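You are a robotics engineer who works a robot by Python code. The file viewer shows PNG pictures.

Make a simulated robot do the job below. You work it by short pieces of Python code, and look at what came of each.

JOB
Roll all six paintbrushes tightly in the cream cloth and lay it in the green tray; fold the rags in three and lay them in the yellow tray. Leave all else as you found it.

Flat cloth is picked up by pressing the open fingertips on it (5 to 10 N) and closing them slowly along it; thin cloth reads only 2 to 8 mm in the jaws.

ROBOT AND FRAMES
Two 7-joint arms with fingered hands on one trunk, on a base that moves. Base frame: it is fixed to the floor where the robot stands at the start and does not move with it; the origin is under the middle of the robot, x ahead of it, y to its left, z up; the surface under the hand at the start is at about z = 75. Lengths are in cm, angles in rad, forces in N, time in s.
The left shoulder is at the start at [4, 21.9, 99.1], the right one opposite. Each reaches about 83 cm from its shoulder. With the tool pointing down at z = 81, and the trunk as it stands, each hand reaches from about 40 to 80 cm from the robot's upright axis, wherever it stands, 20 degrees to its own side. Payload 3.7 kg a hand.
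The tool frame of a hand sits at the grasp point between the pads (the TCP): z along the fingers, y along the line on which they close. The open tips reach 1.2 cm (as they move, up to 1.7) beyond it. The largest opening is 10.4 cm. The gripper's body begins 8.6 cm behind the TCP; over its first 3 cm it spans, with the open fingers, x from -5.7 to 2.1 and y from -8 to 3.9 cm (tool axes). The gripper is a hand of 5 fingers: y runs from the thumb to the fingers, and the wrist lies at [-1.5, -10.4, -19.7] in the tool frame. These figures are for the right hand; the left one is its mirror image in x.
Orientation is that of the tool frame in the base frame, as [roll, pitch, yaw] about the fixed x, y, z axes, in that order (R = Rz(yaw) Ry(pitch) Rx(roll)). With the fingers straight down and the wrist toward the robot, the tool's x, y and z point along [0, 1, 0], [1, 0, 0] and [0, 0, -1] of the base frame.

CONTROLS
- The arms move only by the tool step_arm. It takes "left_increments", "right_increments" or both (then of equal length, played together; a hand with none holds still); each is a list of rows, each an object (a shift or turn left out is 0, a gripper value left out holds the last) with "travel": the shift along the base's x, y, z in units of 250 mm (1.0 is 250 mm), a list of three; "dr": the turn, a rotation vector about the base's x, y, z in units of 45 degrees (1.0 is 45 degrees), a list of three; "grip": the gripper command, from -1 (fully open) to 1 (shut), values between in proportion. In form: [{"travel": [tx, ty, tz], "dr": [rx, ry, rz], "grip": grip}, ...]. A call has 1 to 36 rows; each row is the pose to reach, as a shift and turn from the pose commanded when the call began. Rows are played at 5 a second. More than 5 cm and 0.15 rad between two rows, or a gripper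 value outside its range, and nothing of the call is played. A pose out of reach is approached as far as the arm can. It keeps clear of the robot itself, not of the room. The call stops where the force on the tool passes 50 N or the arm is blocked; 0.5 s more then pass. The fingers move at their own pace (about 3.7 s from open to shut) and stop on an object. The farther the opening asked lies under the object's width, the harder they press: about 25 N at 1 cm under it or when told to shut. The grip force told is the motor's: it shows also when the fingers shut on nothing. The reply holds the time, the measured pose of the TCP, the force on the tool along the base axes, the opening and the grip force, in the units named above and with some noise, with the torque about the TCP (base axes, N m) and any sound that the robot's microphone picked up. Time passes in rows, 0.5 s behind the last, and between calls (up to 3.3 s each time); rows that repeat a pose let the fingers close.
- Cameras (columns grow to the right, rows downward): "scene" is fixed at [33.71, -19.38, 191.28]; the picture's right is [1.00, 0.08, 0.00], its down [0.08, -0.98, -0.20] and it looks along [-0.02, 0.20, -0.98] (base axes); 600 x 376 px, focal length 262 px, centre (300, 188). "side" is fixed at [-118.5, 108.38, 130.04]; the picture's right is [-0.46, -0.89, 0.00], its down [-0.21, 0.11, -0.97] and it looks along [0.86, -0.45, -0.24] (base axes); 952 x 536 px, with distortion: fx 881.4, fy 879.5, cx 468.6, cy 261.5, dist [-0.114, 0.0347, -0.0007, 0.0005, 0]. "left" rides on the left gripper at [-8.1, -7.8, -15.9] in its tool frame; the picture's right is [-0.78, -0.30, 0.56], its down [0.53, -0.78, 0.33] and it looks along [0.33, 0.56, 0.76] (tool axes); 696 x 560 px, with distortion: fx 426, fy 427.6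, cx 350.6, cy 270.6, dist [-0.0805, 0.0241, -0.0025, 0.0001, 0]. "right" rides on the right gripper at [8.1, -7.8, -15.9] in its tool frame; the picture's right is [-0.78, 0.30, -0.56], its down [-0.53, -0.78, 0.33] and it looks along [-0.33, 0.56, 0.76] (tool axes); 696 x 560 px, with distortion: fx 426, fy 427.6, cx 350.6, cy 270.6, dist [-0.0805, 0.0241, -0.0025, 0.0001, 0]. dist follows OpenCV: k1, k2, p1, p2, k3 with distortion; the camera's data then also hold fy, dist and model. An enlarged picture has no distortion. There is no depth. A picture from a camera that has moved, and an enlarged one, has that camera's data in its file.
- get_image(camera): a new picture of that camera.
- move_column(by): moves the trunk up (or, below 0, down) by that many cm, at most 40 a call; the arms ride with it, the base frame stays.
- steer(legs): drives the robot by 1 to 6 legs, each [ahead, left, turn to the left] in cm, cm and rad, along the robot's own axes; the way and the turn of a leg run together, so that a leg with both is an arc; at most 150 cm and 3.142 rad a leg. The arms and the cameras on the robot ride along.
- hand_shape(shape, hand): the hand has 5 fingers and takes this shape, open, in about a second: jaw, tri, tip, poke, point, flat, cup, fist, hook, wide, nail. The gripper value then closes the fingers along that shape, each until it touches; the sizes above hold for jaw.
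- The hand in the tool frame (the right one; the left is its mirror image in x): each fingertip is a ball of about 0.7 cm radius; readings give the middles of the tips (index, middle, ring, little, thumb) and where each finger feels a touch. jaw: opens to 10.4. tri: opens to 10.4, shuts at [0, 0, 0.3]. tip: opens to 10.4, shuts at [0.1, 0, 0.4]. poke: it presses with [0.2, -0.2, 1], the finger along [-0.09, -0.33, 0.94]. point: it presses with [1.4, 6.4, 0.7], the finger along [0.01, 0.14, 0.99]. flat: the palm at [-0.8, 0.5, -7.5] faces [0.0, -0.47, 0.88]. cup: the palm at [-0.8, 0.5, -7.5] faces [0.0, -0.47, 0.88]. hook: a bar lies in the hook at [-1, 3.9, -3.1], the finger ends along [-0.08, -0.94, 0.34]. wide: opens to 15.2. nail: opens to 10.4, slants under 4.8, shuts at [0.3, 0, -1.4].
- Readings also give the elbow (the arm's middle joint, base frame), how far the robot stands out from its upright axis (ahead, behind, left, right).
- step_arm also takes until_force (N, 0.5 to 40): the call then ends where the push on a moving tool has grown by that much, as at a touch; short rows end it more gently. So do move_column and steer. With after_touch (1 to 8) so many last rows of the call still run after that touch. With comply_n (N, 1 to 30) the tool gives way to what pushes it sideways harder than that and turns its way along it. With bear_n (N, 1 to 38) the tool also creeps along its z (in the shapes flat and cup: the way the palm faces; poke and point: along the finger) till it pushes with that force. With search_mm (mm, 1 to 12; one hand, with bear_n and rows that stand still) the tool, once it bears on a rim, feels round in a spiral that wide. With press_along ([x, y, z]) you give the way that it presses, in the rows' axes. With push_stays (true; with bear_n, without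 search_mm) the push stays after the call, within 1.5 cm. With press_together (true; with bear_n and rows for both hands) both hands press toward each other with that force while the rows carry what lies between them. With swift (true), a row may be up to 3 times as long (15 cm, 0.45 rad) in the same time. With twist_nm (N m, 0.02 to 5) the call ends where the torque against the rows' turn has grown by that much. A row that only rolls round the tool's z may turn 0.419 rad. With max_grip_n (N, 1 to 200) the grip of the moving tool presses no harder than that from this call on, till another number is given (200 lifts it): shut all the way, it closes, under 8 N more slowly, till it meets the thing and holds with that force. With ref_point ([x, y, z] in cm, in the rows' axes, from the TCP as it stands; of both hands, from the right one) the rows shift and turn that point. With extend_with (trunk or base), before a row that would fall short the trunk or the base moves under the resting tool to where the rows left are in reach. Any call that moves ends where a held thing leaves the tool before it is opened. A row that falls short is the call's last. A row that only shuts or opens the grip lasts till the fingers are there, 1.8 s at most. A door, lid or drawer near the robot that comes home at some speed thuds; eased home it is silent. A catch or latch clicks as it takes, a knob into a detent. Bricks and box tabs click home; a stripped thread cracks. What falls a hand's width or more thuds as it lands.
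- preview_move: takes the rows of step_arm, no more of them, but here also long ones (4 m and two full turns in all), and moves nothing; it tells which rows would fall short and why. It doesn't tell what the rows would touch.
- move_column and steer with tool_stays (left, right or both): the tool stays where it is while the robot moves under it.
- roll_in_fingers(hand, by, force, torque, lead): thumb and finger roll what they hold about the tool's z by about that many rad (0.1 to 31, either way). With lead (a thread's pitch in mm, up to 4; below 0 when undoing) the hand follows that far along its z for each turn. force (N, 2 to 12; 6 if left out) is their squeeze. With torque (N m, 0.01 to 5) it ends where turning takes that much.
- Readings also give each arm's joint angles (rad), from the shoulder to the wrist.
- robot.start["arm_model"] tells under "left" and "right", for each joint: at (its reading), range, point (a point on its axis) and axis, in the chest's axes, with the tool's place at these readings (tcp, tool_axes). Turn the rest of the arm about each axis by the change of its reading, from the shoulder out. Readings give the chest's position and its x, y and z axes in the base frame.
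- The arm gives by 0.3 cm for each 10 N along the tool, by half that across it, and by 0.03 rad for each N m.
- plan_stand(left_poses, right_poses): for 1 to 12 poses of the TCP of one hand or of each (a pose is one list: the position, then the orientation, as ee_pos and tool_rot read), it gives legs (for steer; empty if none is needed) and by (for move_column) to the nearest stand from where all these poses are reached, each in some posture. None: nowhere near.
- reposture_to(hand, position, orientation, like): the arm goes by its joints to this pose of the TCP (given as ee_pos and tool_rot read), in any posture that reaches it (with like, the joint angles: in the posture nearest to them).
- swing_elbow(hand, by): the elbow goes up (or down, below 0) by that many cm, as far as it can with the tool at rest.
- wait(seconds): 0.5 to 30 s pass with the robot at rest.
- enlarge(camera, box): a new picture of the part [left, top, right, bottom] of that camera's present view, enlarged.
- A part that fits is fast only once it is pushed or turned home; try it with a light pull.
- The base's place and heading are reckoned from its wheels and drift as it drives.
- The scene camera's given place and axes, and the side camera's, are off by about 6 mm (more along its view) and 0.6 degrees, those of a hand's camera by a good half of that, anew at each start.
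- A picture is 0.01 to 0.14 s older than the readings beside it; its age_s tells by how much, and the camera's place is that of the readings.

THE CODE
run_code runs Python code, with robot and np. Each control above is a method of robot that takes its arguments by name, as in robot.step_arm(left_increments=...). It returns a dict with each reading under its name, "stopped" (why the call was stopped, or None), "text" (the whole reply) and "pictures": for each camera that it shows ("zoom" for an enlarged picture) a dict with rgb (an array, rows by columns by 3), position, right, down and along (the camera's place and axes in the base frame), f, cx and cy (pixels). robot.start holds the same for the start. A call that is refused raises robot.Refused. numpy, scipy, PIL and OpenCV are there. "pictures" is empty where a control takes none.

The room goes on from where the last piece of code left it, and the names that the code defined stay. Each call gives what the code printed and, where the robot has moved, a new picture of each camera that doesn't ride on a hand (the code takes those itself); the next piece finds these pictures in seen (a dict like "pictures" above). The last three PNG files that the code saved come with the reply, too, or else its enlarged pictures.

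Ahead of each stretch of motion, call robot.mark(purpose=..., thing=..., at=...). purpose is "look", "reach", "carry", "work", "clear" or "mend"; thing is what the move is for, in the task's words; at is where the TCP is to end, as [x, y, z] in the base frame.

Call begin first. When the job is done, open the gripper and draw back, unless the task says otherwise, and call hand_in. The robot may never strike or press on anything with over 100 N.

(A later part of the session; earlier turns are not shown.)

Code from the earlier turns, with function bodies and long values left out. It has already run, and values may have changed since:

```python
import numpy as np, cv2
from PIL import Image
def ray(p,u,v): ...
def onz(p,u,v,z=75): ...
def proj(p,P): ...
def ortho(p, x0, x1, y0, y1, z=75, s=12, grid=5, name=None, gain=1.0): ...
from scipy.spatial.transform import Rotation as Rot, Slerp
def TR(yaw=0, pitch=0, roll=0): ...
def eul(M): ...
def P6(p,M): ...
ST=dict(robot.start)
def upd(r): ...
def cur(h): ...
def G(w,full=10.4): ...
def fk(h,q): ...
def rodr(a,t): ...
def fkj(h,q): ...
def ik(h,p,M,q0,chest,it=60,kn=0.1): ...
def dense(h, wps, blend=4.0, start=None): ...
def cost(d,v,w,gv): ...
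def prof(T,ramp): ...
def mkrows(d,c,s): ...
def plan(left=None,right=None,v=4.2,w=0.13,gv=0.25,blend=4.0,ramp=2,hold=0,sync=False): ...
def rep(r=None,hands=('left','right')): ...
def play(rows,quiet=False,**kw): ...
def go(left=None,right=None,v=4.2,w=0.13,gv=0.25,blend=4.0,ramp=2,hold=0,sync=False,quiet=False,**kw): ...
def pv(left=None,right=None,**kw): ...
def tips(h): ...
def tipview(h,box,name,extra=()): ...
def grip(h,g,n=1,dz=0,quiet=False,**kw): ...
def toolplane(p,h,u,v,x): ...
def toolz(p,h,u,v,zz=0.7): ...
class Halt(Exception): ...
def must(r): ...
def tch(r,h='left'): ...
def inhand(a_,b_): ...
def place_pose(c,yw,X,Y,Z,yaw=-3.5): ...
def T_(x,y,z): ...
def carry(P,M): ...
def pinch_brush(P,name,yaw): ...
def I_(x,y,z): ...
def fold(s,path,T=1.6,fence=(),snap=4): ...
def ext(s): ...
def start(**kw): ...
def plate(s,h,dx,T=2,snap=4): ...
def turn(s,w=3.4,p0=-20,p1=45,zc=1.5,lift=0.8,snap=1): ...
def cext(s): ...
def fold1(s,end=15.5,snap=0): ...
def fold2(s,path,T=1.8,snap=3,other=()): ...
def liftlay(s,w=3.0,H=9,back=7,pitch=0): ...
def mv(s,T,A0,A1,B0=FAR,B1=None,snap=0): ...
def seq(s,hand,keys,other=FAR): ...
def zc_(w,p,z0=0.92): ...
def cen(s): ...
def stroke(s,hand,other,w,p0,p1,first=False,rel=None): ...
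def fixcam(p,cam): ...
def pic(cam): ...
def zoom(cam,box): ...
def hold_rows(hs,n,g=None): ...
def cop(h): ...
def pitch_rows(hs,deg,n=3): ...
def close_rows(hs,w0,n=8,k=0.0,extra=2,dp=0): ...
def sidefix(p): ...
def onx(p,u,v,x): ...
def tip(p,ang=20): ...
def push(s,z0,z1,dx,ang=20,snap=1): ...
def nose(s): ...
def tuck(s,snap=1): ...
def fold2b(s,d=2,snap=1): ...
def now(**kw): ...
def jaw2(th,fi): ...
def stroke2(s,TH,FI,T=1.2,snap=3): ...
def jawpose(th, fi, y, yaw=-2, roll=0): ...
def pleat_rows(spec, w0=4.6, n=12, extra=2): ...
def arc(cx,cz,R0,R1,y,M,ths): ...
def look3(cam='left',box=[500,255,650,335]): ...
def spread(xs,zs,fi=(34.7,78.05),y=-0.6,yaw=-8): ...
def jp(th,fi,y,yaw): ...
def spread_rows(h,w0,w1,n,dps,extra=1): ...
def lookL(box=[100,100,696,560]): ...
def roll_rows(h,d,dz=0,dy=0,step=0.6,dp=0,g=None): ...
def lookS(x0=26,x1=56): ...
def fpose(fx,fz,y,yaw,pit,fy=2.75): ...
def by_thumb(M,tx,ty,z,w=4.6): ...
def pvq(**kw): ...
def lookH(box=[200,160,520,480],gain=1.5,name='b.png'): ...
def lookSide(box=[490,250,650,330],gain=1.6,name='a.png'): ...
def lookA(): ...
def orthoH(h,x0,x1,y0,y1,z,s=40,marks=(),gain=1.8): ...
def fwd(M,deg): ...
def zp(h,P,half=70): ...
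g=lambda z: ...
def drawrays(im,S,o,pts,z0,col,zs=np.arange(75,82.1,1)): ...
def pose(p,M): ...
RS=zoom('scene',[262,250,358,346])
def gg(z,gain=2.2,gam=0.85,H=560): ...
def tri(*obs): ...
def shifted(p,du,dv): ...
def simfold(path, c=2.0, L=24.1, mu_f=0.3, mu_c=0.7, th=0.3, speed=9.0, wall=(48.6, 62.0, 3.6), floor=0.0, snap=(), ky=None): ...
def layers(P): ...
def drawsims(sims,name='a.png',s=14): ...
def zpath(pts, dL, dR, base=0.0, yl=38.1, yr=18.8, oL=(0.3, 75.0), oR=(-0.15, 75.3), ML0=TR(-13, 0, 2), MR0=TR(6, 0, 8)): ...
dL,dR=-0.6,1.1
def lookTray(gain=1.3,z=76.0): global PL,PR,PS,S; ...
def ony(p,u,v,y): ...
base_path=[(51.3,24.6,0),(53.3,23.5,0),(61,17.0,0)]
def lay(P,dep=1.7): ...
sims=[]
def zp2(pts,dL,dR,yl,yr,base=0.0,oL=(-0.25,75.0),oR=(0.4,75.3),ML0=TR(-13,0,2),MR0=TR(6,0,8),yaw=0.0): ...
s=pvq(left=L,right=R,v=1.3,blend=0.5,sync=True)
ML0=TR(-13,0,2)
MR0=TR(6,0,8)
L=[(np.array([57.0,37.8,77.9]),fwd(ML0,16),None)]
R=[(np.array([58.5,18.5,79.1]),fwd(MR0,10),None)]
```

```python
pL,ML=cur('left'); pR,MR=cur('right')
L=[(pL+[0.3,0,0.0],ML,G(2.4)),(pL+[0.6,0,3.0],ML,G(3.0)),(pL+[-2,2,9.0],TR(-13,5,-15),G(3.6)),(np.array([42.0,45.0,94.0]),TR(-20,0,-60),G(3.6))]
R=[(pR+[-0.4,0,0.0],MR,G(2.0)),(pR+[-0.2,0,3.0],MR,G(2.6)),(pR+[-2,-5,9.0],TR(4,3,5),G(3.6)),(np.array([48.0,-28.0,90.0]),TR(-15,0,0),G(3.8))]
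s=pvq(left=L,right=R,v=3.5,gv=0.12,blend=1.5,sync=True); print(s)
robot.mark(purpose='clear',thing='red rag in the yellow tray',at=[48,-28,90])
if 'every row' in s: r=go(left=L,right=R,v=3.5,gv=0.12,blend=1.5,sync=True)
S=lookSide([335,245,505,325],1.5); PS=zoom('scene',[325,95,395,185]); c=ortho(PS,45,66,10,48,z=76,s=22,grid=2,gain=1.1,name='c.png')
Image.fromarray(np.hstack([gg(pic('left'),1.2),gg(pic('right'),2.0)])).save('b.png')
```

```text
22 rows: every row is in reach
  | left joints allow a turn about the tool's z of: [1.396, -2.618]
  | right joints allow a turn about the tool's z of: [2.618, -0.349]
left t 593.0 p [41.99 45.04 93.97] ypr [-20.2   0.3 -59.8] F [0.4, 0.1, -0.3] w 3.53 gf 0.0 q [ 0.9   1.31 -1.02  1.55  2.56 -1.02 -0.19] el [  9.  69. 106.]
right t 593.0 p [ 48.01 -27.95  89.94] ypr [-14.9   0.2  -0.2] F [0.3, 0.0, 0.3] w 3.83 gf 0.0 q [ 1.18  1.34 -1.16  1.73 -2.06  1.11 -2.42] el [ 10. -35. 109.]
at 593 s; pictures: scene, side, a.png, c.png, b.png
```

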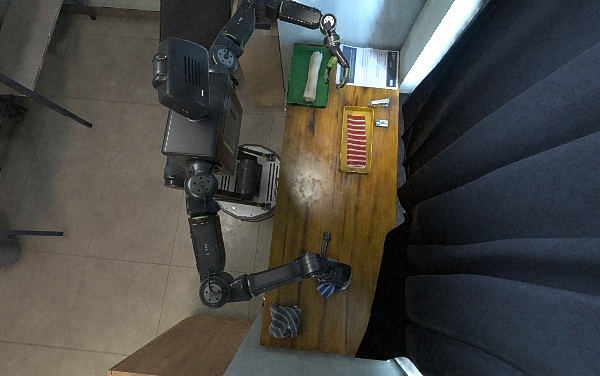

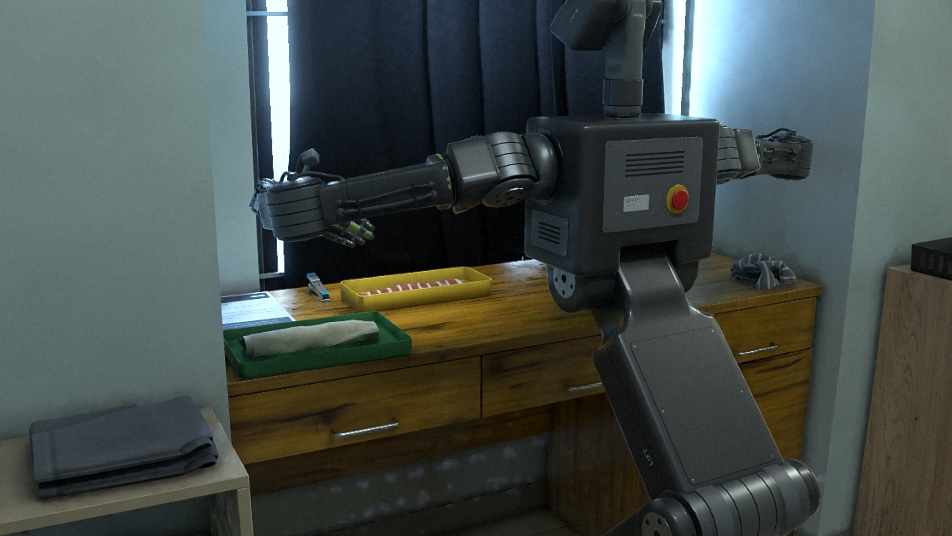

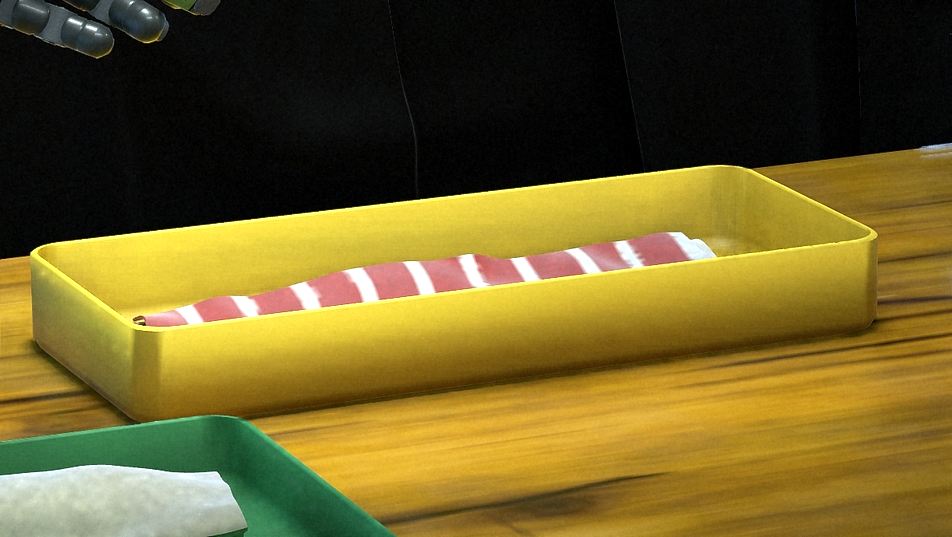

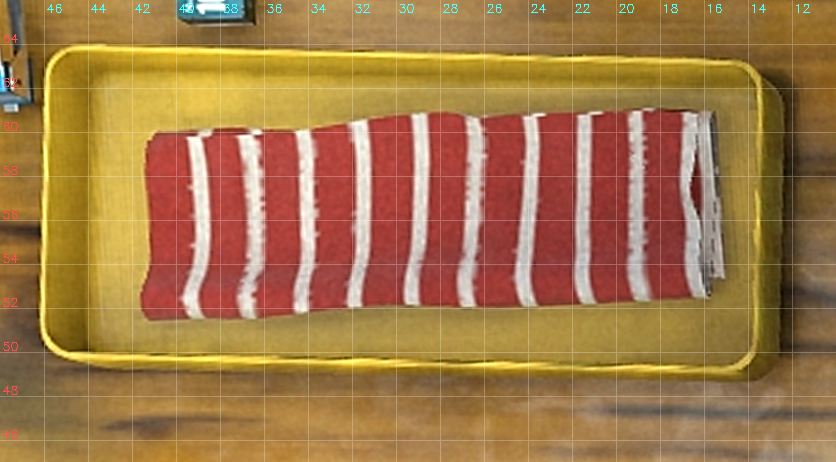

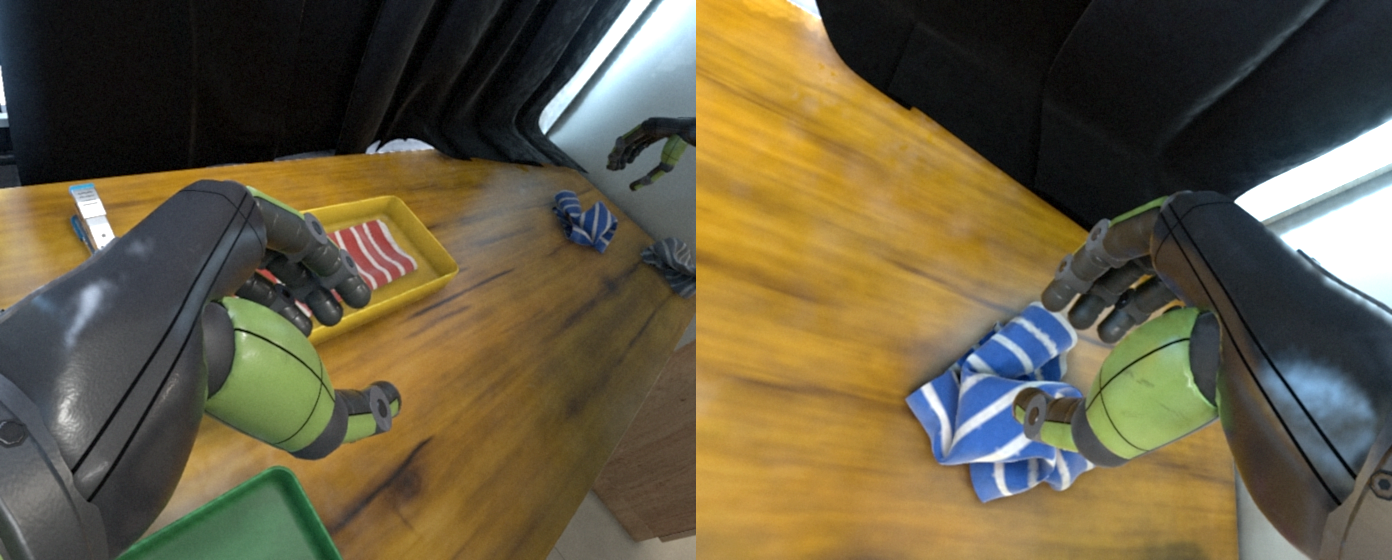

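```python
pr=pic('right'); a=ortho(pr,40,58,-42,-24,z=81,s=32,grid=1,gain=2.0); b=ortho(RS,40,58,-42,-24,z=81,s=32,grid=1,gain=1.9); Image.fromarray(np.hstack([a,b])).save('b.png'); print(pr['position'])
zl=zoom('left',[520,160,650,265]); Image.fromarray(gg(zl,2.2)).save('a.png')
```

```text
[ 42.54 -17.62 105.5 ]
at 593 s; pictures: b.png, a.png
```

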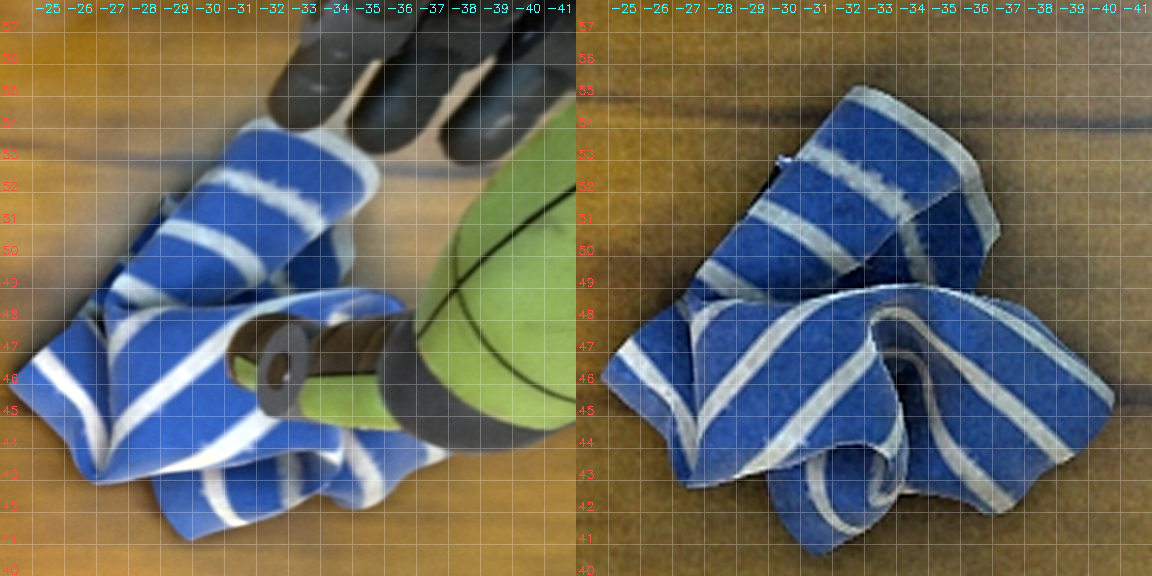

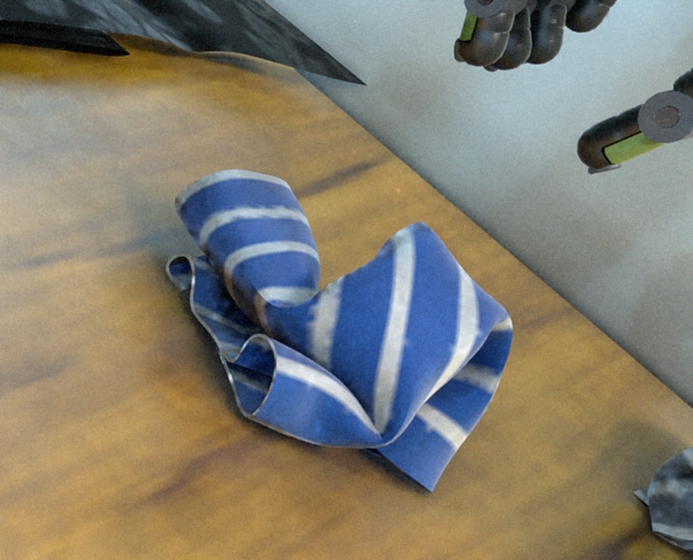

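```python
MR=TR(-8,0,0)
R=[(np.array([48.6,-33.4,84.5]),MR,G(3.6)),(np.array([48.6,-34.0,79.9]),MR,G(3.6))]
R2=[(np.array([48.0,-33.0,92.0]),MR,1.0),(np.array([42.0,-12,102.0]),TR(5,0,0),None),(np.array([39.0,26,102.0]),TR(20,0,0),None)]
s=pvq(right=R+R2,v=3.8); print(s)
robot.mark(purpose='reach',thing='blue rag',at=[48.6,-34.0,79.9])
if 'every row' in s:
    r=go(right=R,v=1.8,blend=1.5,until_force=6,quiet=True)
    r=go(right=[(cur('right')[0],MR,1.0)],gv=0.2,hold=4,max_grip_n=15); tch(r,'right')
    if ST['right_grasp_force']>8:
        robot.mark(purpose='carry',thing='blue rag, offered to the left hand',at=[39,26,102])
        r=go(right=R2,v=3.2,blend=6,ramp=3,hold=3)
S=lookSide([380,170,540,300],1.9); PL=pic('left'); PR=pic('right'); Image.fromarray(np.hstack([gg(PL,1.5),gg(PR,1.5)])).save('b.png')
PS=zoom('scene',[290,90,370,170]); Image.fromarray(gg(PS,1.5,H=600)).save('c.png')
```

```text
25 rows: every row is in reach
  | right joints allow a turn about the tool's z of: [2.443, 0.0]
right t 601.5 p [ 48.56 -34.02  79.86] ypr [-7.9  0.   0.1] F [0.4, -0.4, 0.6] w 0.25 gf 15.1 q [ 0.99  1.32 -1.22  1.44 -1.9   0.72 -2.78] el [  9. -35. 106.]
  tips [[0.45, 0.79, 0.44], [-1.1, 0.86, 0.31], [-2.82, 0.34, 0.09], [-4.34, 0.39, -1.23], [-0.04, -0.7, 0.25]] touch None
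  | right joints allow a turn about the tool's z of: [1.745, -0.873]
right t 608.0 p [ 39.08  26.02 102.05] ypr [19.8 -0.2  0.2] F [0.1, -0.2, 0.3] w 0.27 gf 14.5 q [ 1.67  0.14 -1.31  1.85 -2.04  1.65 -1.85] el [ 32.  -8. 115.]
at 609 s; pictures: scene, side, a.png, b.png, c.png
```

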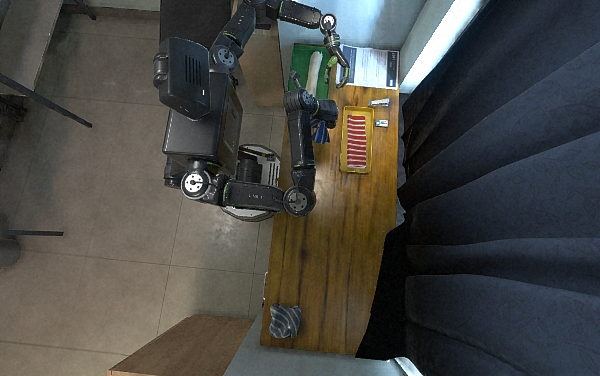

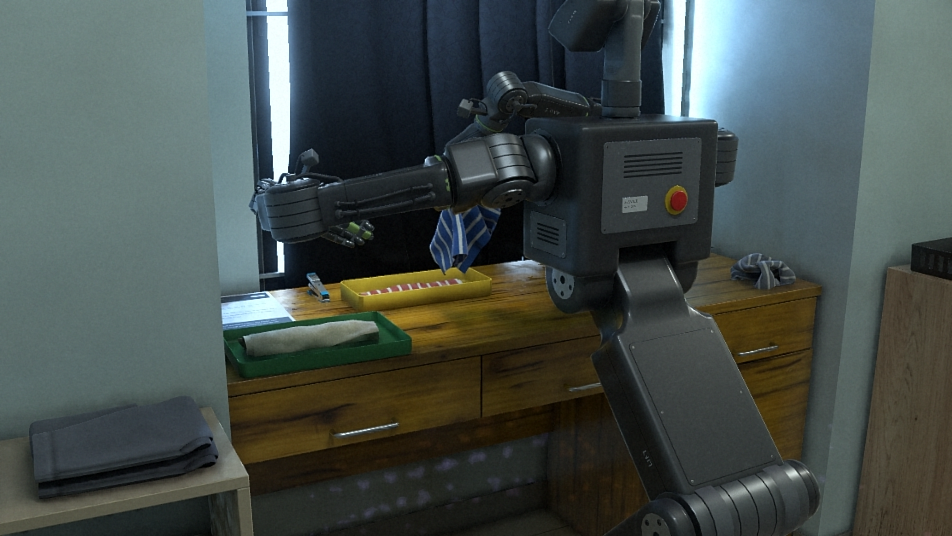

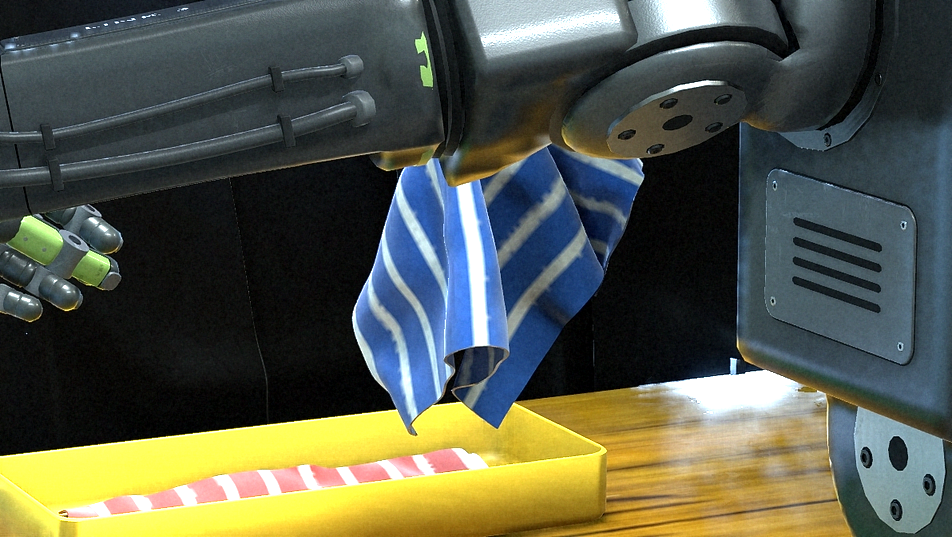

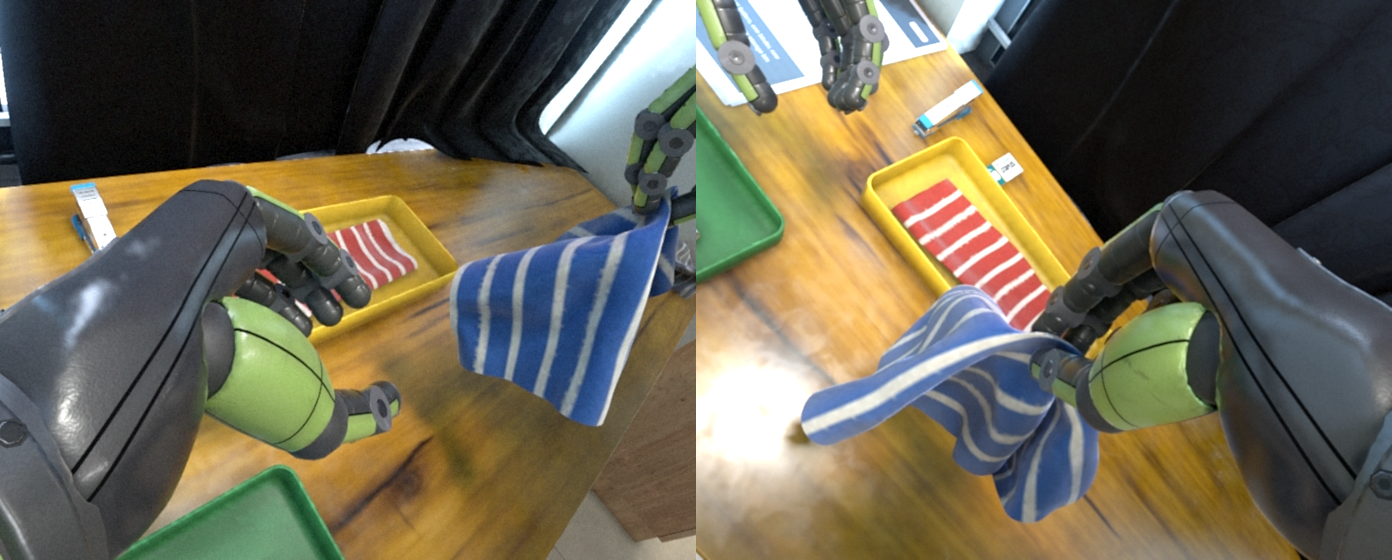

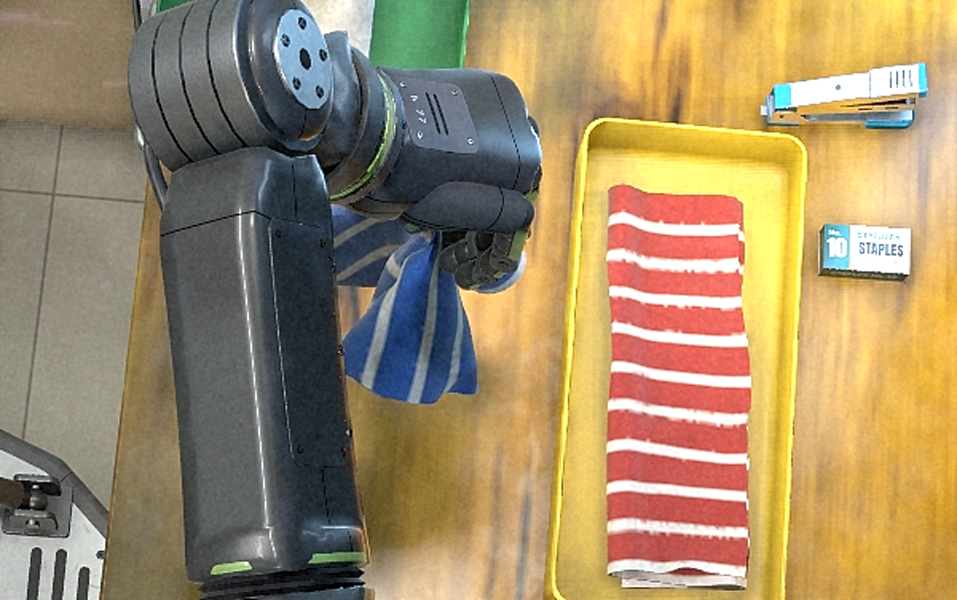

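```python
S=lookSide([380,170,540,300],1.6,'a.png')
PL=pic('left'); PR=pic('right')
Image.fromarray(np.clip(np.asarray(PL['rgb']).astype(float)*1.4,0,255).astype(np.uint8)).save('b.png')
Image.fromarray(np.clip(np.asarray(PR['rgb']).astype(float)*1.4,0,255).astype(np.uint8)).save('c.png')
print(S['rgb'].shape, cur('left')[0],cur('right')[0])
```

```text
(537, 952, 3) [41.95 45.15 93.93] [ 39.08  26.02 102.05]
at 609 s; pictures: a.png, b.png, c.png
```

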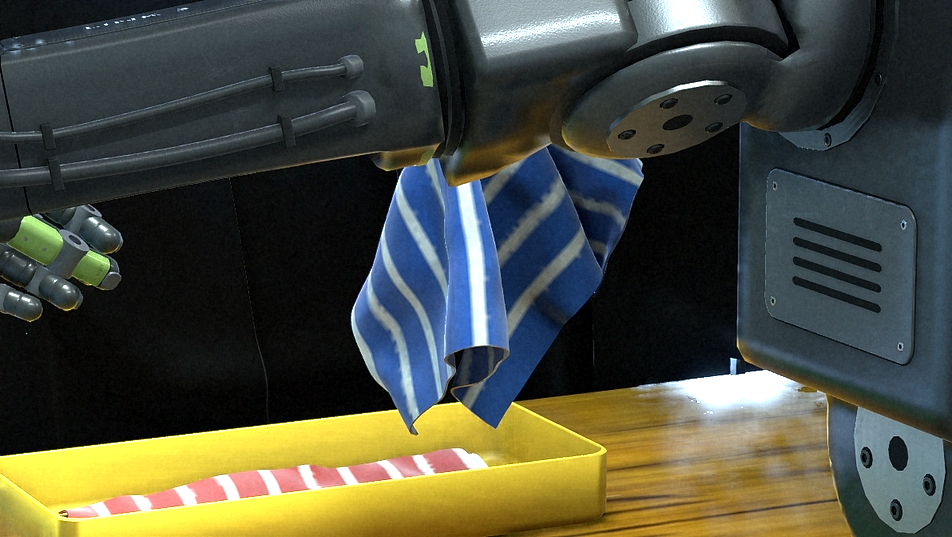

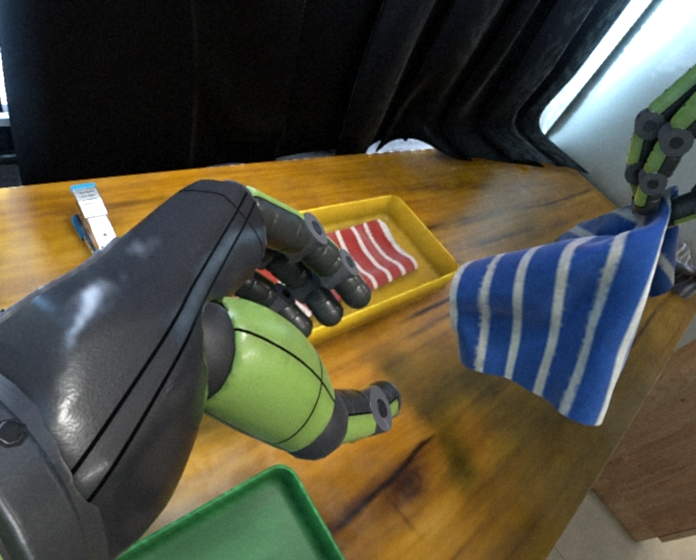

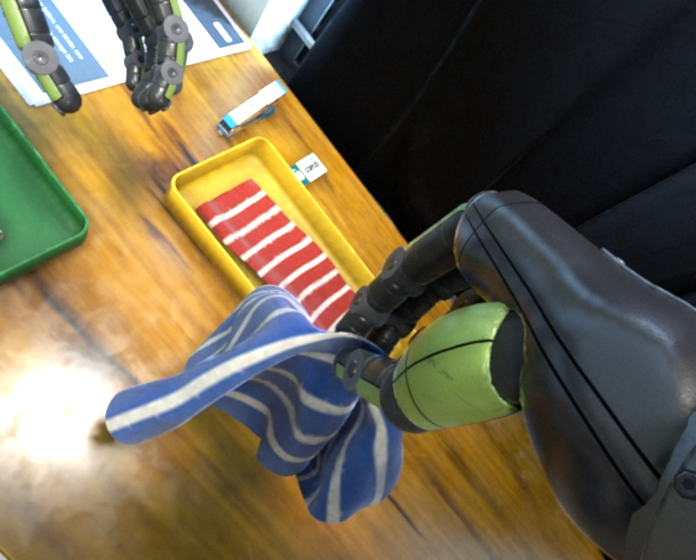

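```python
ZL=zoom('left',[420,170,696,450]); ZR=zoom('right',[90,270,430,540])
Image.fromarray(np.clip(np.asarray(ZL['rgb']).astype(float)*1.4,0,255).astype(np.uint8)).save('b.png')
Image.fromarray(np.clip(np.asarray(ZR['rgb']).astype(float)*1.4,0,255).astype(np.uint8)).save('c.png')
SC=zoom('scene',[270,20,370,120])
Image.fromarray(np.clip(np.asarray(SC['rgb']).astype(float)*1.4,0,255).astype(np.uint8)).save('a.png')
print(ZL['rgb'].shape,ZR['rgb'].shape,SC['rgb'].shape, PL['position'],PR['position'])
```

```text
(562, 696, 3) (562, 696, 3) (376, 600, 3) [ 37.86  56.98 108.75] [ 28.63  31.2  117.62]
at 609 s; pictures: b.png, c.png, a.png
```

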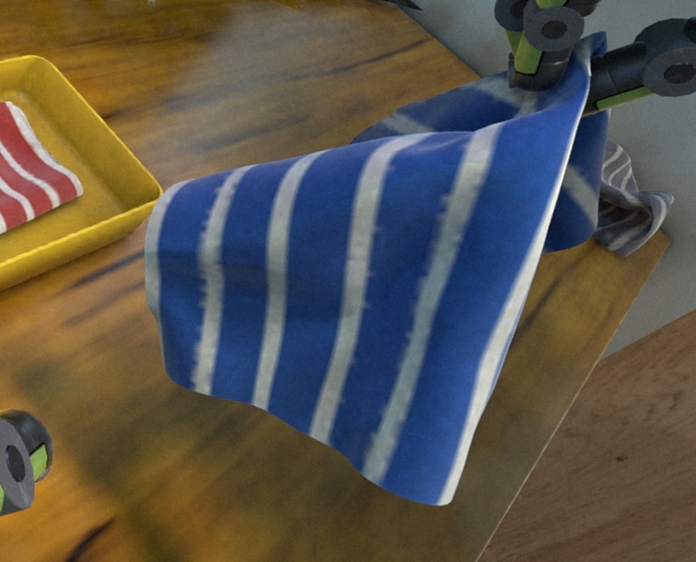

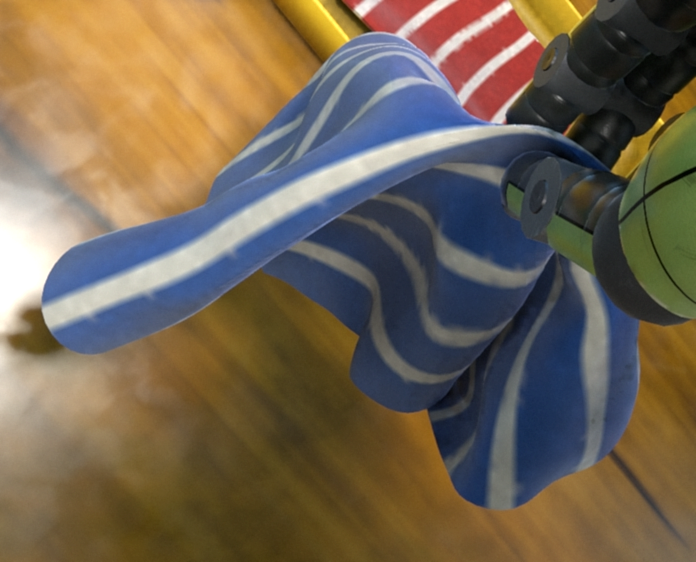

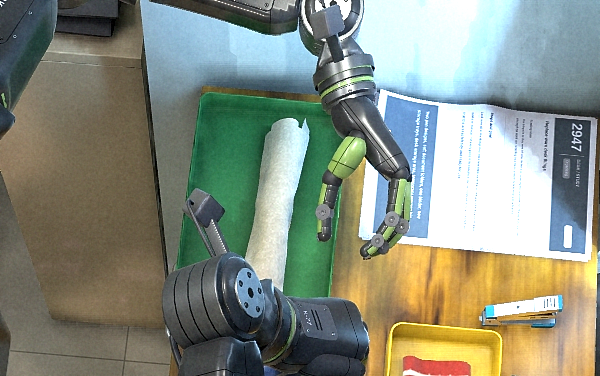

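```python
Ss=shifted(S,-3,-1)
print('stripe2 end',tri((Ss,412,428),(ZL,202,392)))
print('stripe3 end',tri((Ss,441,398),(ZL,262,408)))
print('stripe6 end',tri((Ss,480,346),(ZL,447,503)), tri((shifted(S,-2,1.5),480,346),(ZR,44,316)))
# epipolar lines of a few side points in the left view
def epi(pa,u,v,pb,rng):
    o,d=ray(pa,u,v); d=d/np.linalg.norm(d)
    P=np.array([o+d*t for t in rng]); return P,proj(pb,P)
from PIL import ImageDraw
im=Image.fromarray(np.clip(np.asarray(ZL['rgb']).astype(float)*1.5,0,255).astype(np.uint8)); dr=ImageDraw.Draw(im)
for (u,v,c) in [(415,434,'red'),(385,390,'yellow'),(353,320,'cyan'),(497,428,'magenta'),(441,398,'lime'),(370,280,'orange')]:
    P,uv=epi(Ss,u,v,ZL,np.arange(165,195,1.0))
    for q,w in zip(P,uv):
        dr.ellipse([w[0]-2,w[1]-2,w[0]+2,w[1]+2],fill=c)
im.save('b.png')
S2=lookSide([430,225,490,285],1.8,'a.png')
ZL2=zoom('left',[440,270,540,390]); Image.fromarray(np.clip(np.asarray(ZL2['rgb']).astype(float)*1.8,0,255).astype(np.uint8)).save('c.png')
```

```text
stripe2 end (array([37.86, 30.06, 84.83]), array([0.36, 0.36]))
stripe3 end (array([36.  , 29.54, 86.55]), array([0.14, 0.14]))
stripe6 end (array([30.41, 30.3 , 90.47]), array([0.16, 0.16])) (array([31.04, 30.39, 90.71]), array([0.1, 0.1]))
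at 609 s; pictures: b.png, a.png, c.png
```

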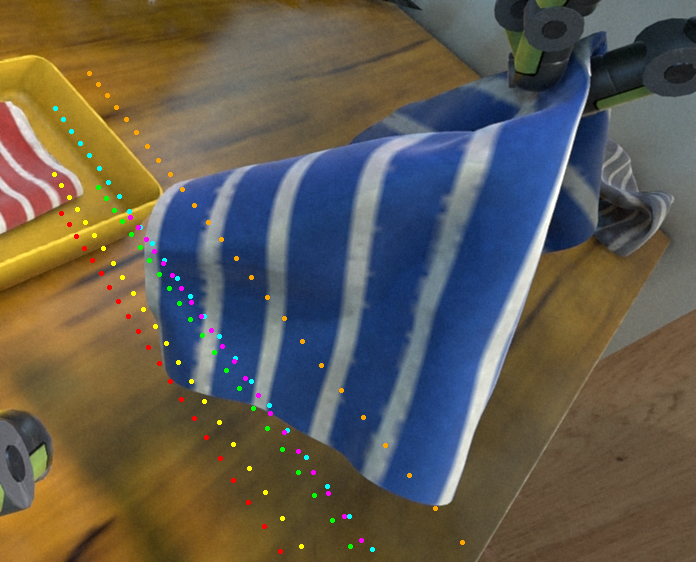

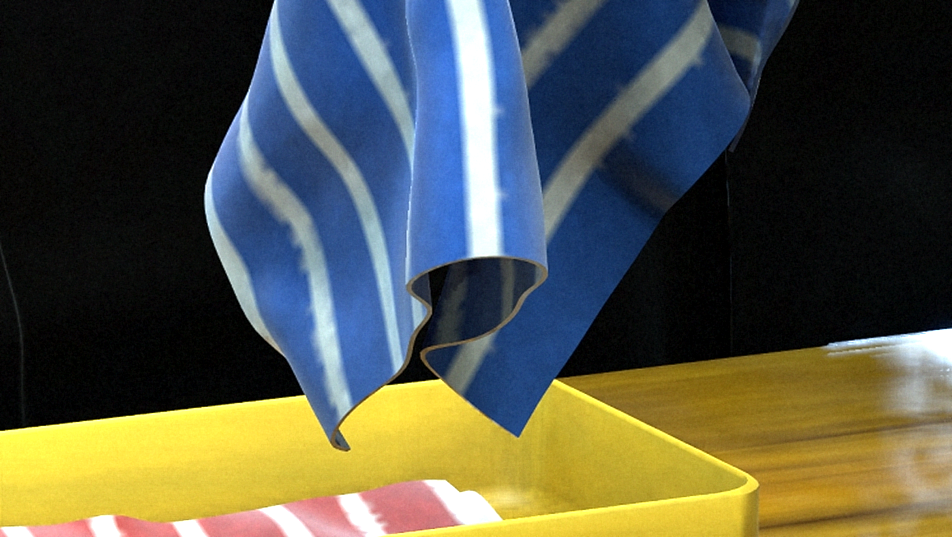

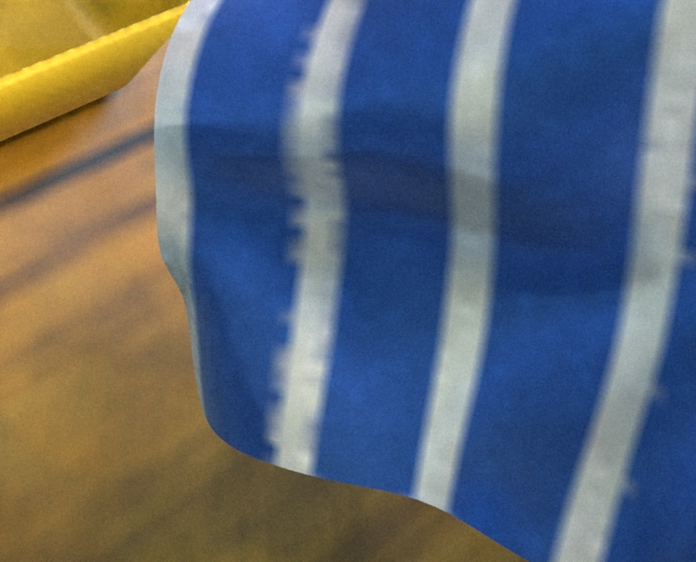

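```python
for yw in (80,90,100):
    print(yw,pvq(right=[((40,25,107),TR(yw,0,0),None)]))
for yw in (-20,-30,-40):
  for rl in (-92,-105):
    print(yw,rl,pvq(left=[((40,40,93),TR(yw,0,rl),None),((37,29.5,92),TR(yw,0,rl),None)]))
rep()
```

```text
80 11 rows: right hand would fall short: row 10, 11 (row 10: joint 7 at its end (1 is at the shoulder); short by 0.4 cm and 0.087 rad; another posture of the arm reaches the last pose; with extend_with the robot looks for a place from which the rows are in reach)
90 12 rows: right hand would fall short: row 9, 10, 11, 12 (row 9: joint 7 at its end (1 is at the shoulder); short by 0.2 cm and 0.052 rad; another posture of the arm reaches the last pose; with extend_with the robot looks for a place from which the rows are in reach)
100 13 rows: right hand would fall short: row 9, 10, 11, 12, 13 (row 9: joint 7 at its end (1 is at the shoulder); short by 0.3 cm and 0.087 rad; another posture of the arm reaches the last pose; with extend_with the robot looks for a place from which the rows are in reach)
-20 -92 9 rows: every row is in reach
-20 -105 11 rows: every row is in reach
-30 -92 10 rows: every row is in reach
-30 -105 11 rows: every row is in reach
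-40 -92 10 rows: every row is in reach
-40 -105 12 rows: every row is in reach
left t 608.0 p [41.95 45.15 93.93] ypr [-20.2   0.3 -59.9] F [0.1, 0.1, -0.5] w 3.53 gf 0.1 q [ 0.9   1.32 -1.02  1.56  2.56 -1.01 -0.18] el [  9.  69. 106.]
right t 608.0 p [ 39.08  26.02 102.05] ypr [19.8 -0.2  0.2] F [0.1, -0.2, 0.3] w 0.27 gf 14.5 q [ 1.67  0.14 -1.31  1.85 -2.04  1.65 -1.85] el [ 32.  -8. 115.]
at 609 s; pictures: scene, side
```

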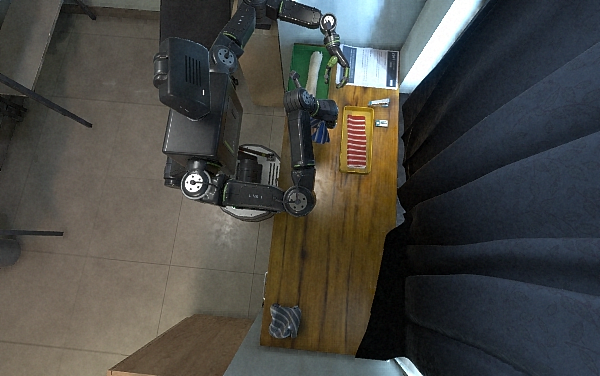

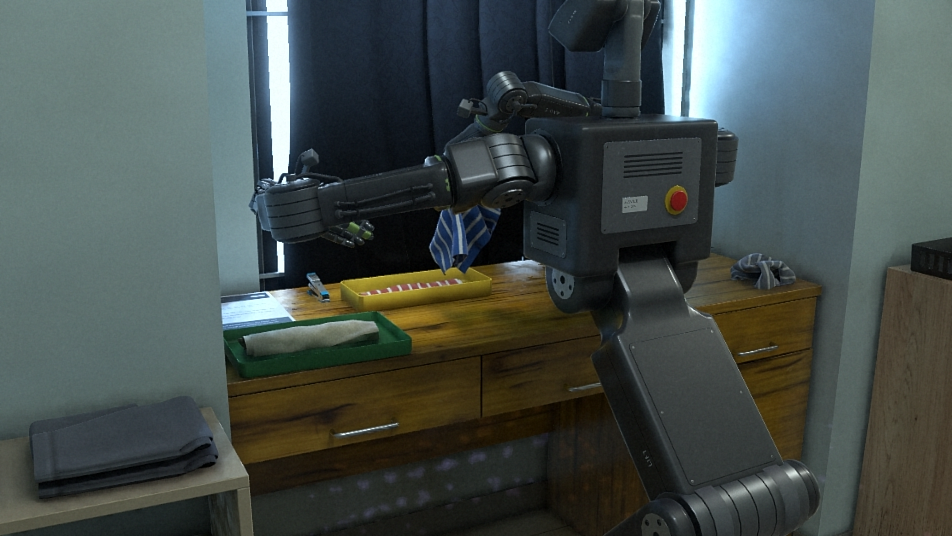

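```python
E=[tri((Ss,356,322),(ZL,154,250)),tri((Ss,385,388),(ZL,160,335)),tri((Ss,370,280),(ZL,170,190)),tri((Ss,411,431),(ZL,170,378)),tri((Ss,412,428),(ZL,202,392)),tri((Ss,441,398),(ZL,262,408))]
Rz=Rot.from_euler('z',50,degrees=True).as_matrix()
for X,e in E: print(X,e,(Rz@(X-cur('right')[0])+[40,25.5,106]).round(1))
print(pvq(right=[((40,25.5,106),TR(70,0,0),None)],left=[((44.5,37,93),TR(-40,0,-92),None)]))
```

```text
[43.06 30.91 88.95] [0.06 0.06] [38.8 31.7 92.9]
[40.55 30.52 86.01] [0.05 0.05] [37.5 29.5 90. ]
[44.51 29.48 90.59] [0.19 0.19] [40.8 31.9 94.5]
[39.06 29.74 84.1 ] [0.04 0.04] [37.1 27.9 88. ]
[37.86 30.06 84.83] [0.36 0.36] [36.1 27.2 88.8]
[36.   29.54 86.55] [0.14 0.14] [35.3 25.4 90.5]
9 rows: every row is in reach
at 609 s; pictures: scene, side
```

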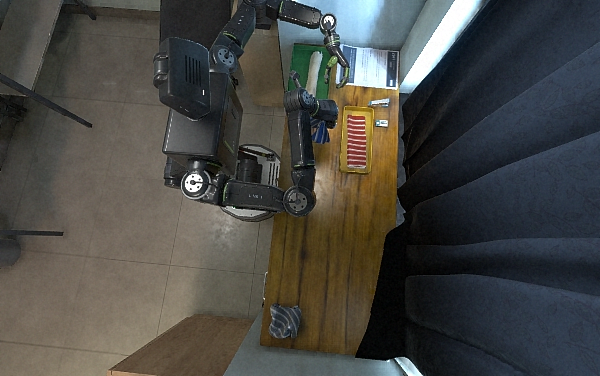

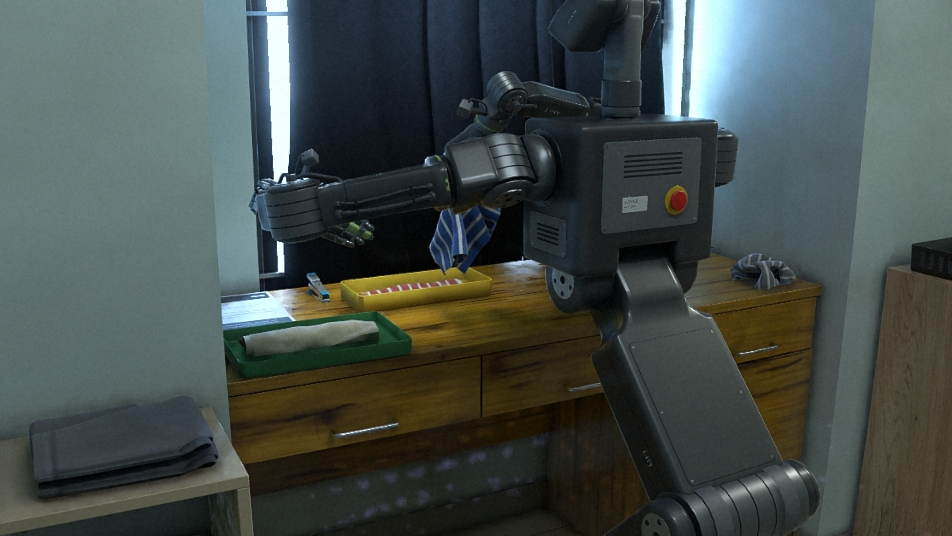

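```python
Rp=[((40,25.5,108.5),TR(70,0,0),None)]; Lp=[((43.2,35.6,91.3),TR(-40,0,-104),None)]
print(pvq(right=Rp,left=Lp))
robot.mark(purpose='reach',thing='corner of the blue rag',at=[37.2,28.4,93.5])
go(left=Lp,right=Rp,v=3,w=0.11,hold=2)
S=lookSide([410,200,510,280],1.8,'a.png')
ZL=zoom('left',[300,200,620,460]); Image.fromarray(np.clip(np.asarray(ZL['rgb']).astype(float)*1.6,0,255).astype(np.uint8)).save('b.png')
PR=pic('right');Image.fromarray(np.clip(np.asarray(PR['rgb']).astype(float)*1.4,0,255).astype(np.uint8)).save('c.png')
```

```text
9 rows: every row is in reach
  | left joints allow a turn about the tool's z of: [0.698, -1.571]
  | right joints allow a turn about the tool's z of: [2.269, 0.0]
left t 611.4 p [43.24 35.6  91.36] ypr [ -40.    -0.2 -104. ] F [0.8, 0.5, -0.7] w 3.53 gf 0.1 q [ 0.66  0.63 -0.62  0.97  2.62 -1.58 -0.03] el [19. 57. 92.]
right t 611.4 p [ 39.94  25.46 108.53] ypr [70.3  0.4  0. ] F [0.4, -0.2, 0.4] w 0.27 gf 14.8 q [ 1.65  0.22 -1.1   1.61 -1.59  1.43 -2.96] el [ 32. -10. 115.]
at 612 s; pictures: scene, side, a.png, b.png, c.png
```

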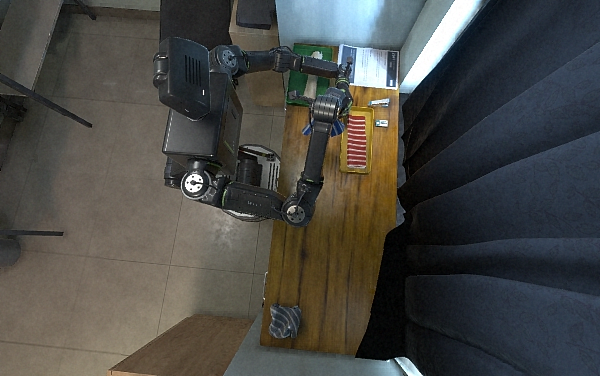

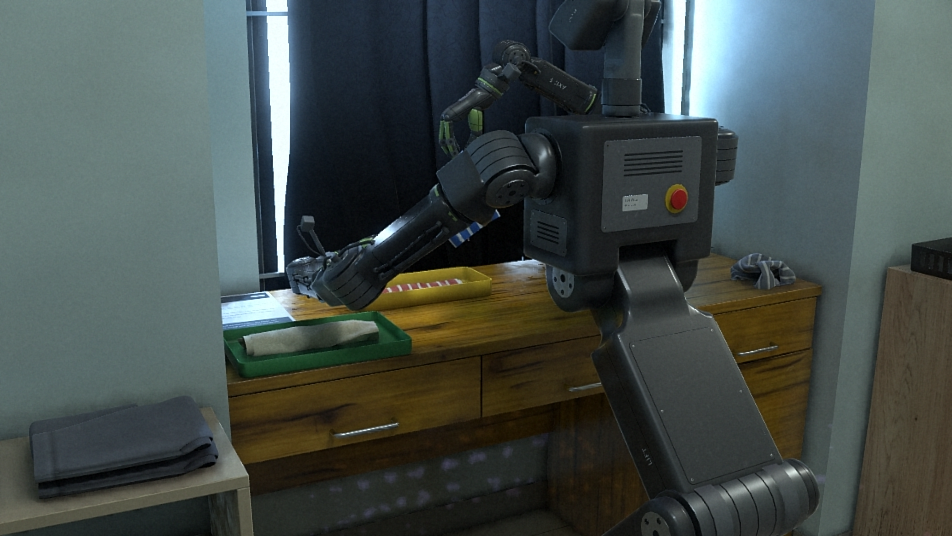

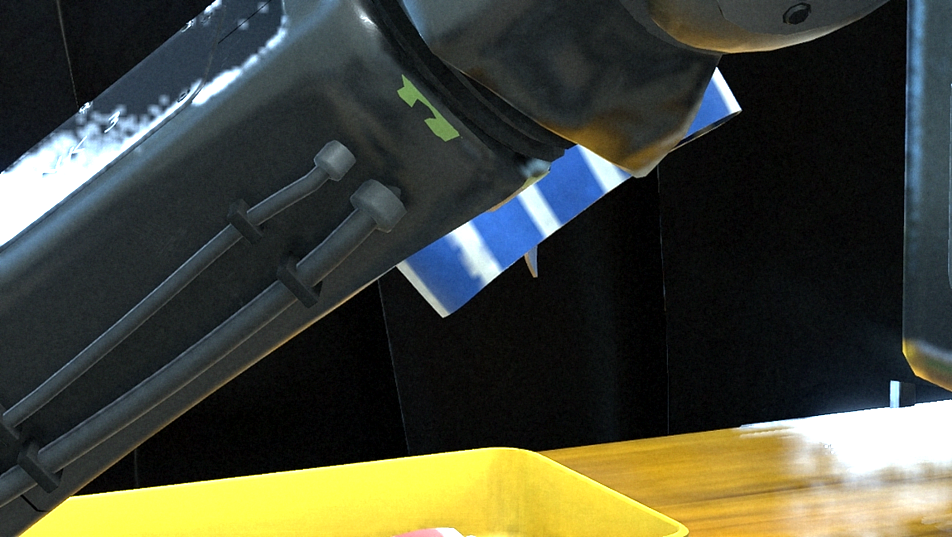

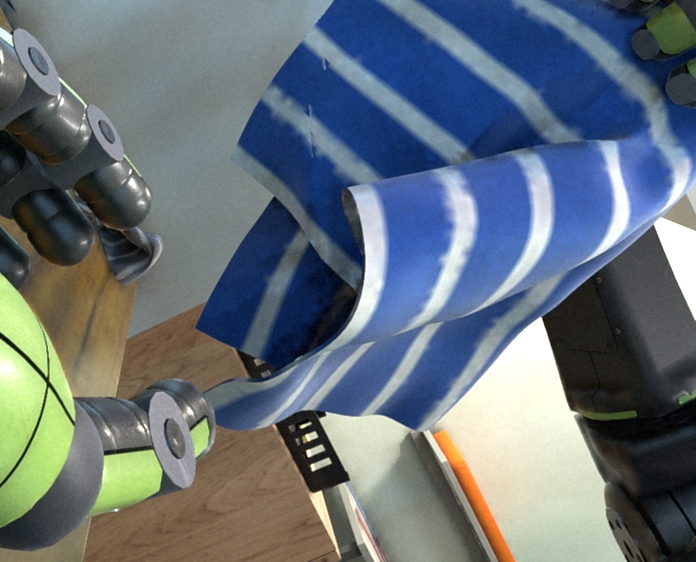

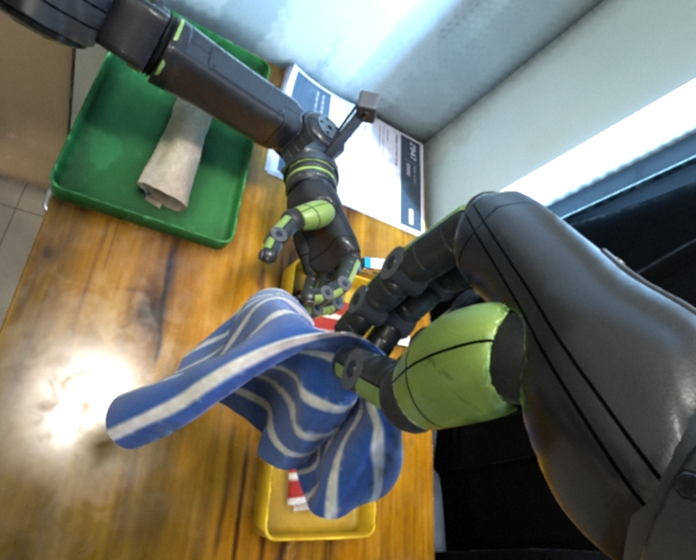

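```python
Ss=shifted(S,-3,-1)
ZL2=zoom('left',[365,330,485,430])
im=Image.fromarray(np.clip(np.asarray(ZL2['rgb']).astype(float)*1.7,0,255).astype(np.uint8)); dr=ImageDraw.Draw(im)
for (u,v,c) in [(444,317,'red'),(400,265,'yellow'),(492,278,'cyan'),(550,234,'magenta')]:
    P,uv=epi(Ss,u,v,ZL2,np.arange(170,190,0.5))
    for q,w in zip(P,uv):
        dr.ellipse([w[0]-2,w[1]-2,w[0]+2,w[1]+2],fill=c)
        if 0<w[0]<696 and 0<w[1]<560: dr.text((w[0]+4,w[1]-4),'%.1f'%q[0],fill=c)
im.save('b.png')
print(tips('left'))
for x in (36,37,38,39,40):
    o,d=ray(Ss,444,317); print((o+d*(x-o[0])/d[0]).round(2), end=' '); o,d=ray(Ss,400,265); print((o+d*(x-o[0])/d[0]).round(2))
```

```text
[[45.05 33.79 92.03]
 [44.75 33.55 90.42]
 [44.71 33.51 88.69]
 [45.33 33.98 87.04]
 [41.09 37.01 91.43]]
[36.   28.77 90.36] [36.   30.26 92.11]
[37.   28.26 90.1 ] [37.   29.75 91.87]
[38.   27.74 89.84] [38.   29.25 91.62]
[39.   27.23 89.59] [39.   28.74 91.38]
[40.   26.71 89.33] [40.   28.23 91.13]
at 612 s; pictures: b.png
```

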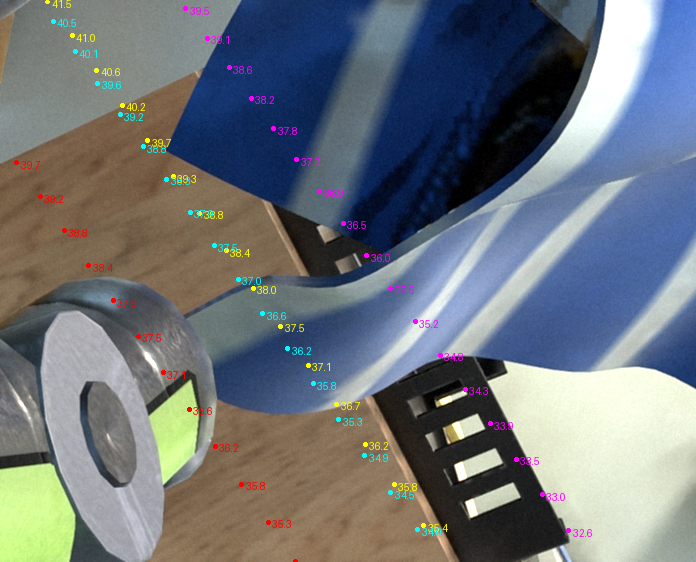

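```python
ML=TR(-40,0,-104); pL=np.array([37.35,29.3,93.15])
print(pvq(left=[(pL,ML,None)]))
robot.mark(purpose='reach',thing='corner of the blue rag',at=pL.tolist())
go(left=[(pL,ML,None)],v=2.2,quiet=True)
ZL=zoom('left',[300,200,620,460]); Image.fromarray(np.clip(np.asarray(ZL['rgb']).astype(float)*1.6,0,255).astype(np.uint8)).save('b.png')
S=lookSide([410,200,510,280],1.8,'a.png'); rep(None,['left'])
```

```text
5 rows: every row is in reach
left t 614.4 p [37.35 29.18 93.12] ypr [ -40.     0.1 -104.4] F [1.1, 0.7, -0.5] w 3.53 gf 0.0 q [ 0.4   0.64 -0.46  1.45  2.5  -1.32  0.11] el [13. 57. 88.]
at 614 s; pictures: scene, side, b.png, a.png
```

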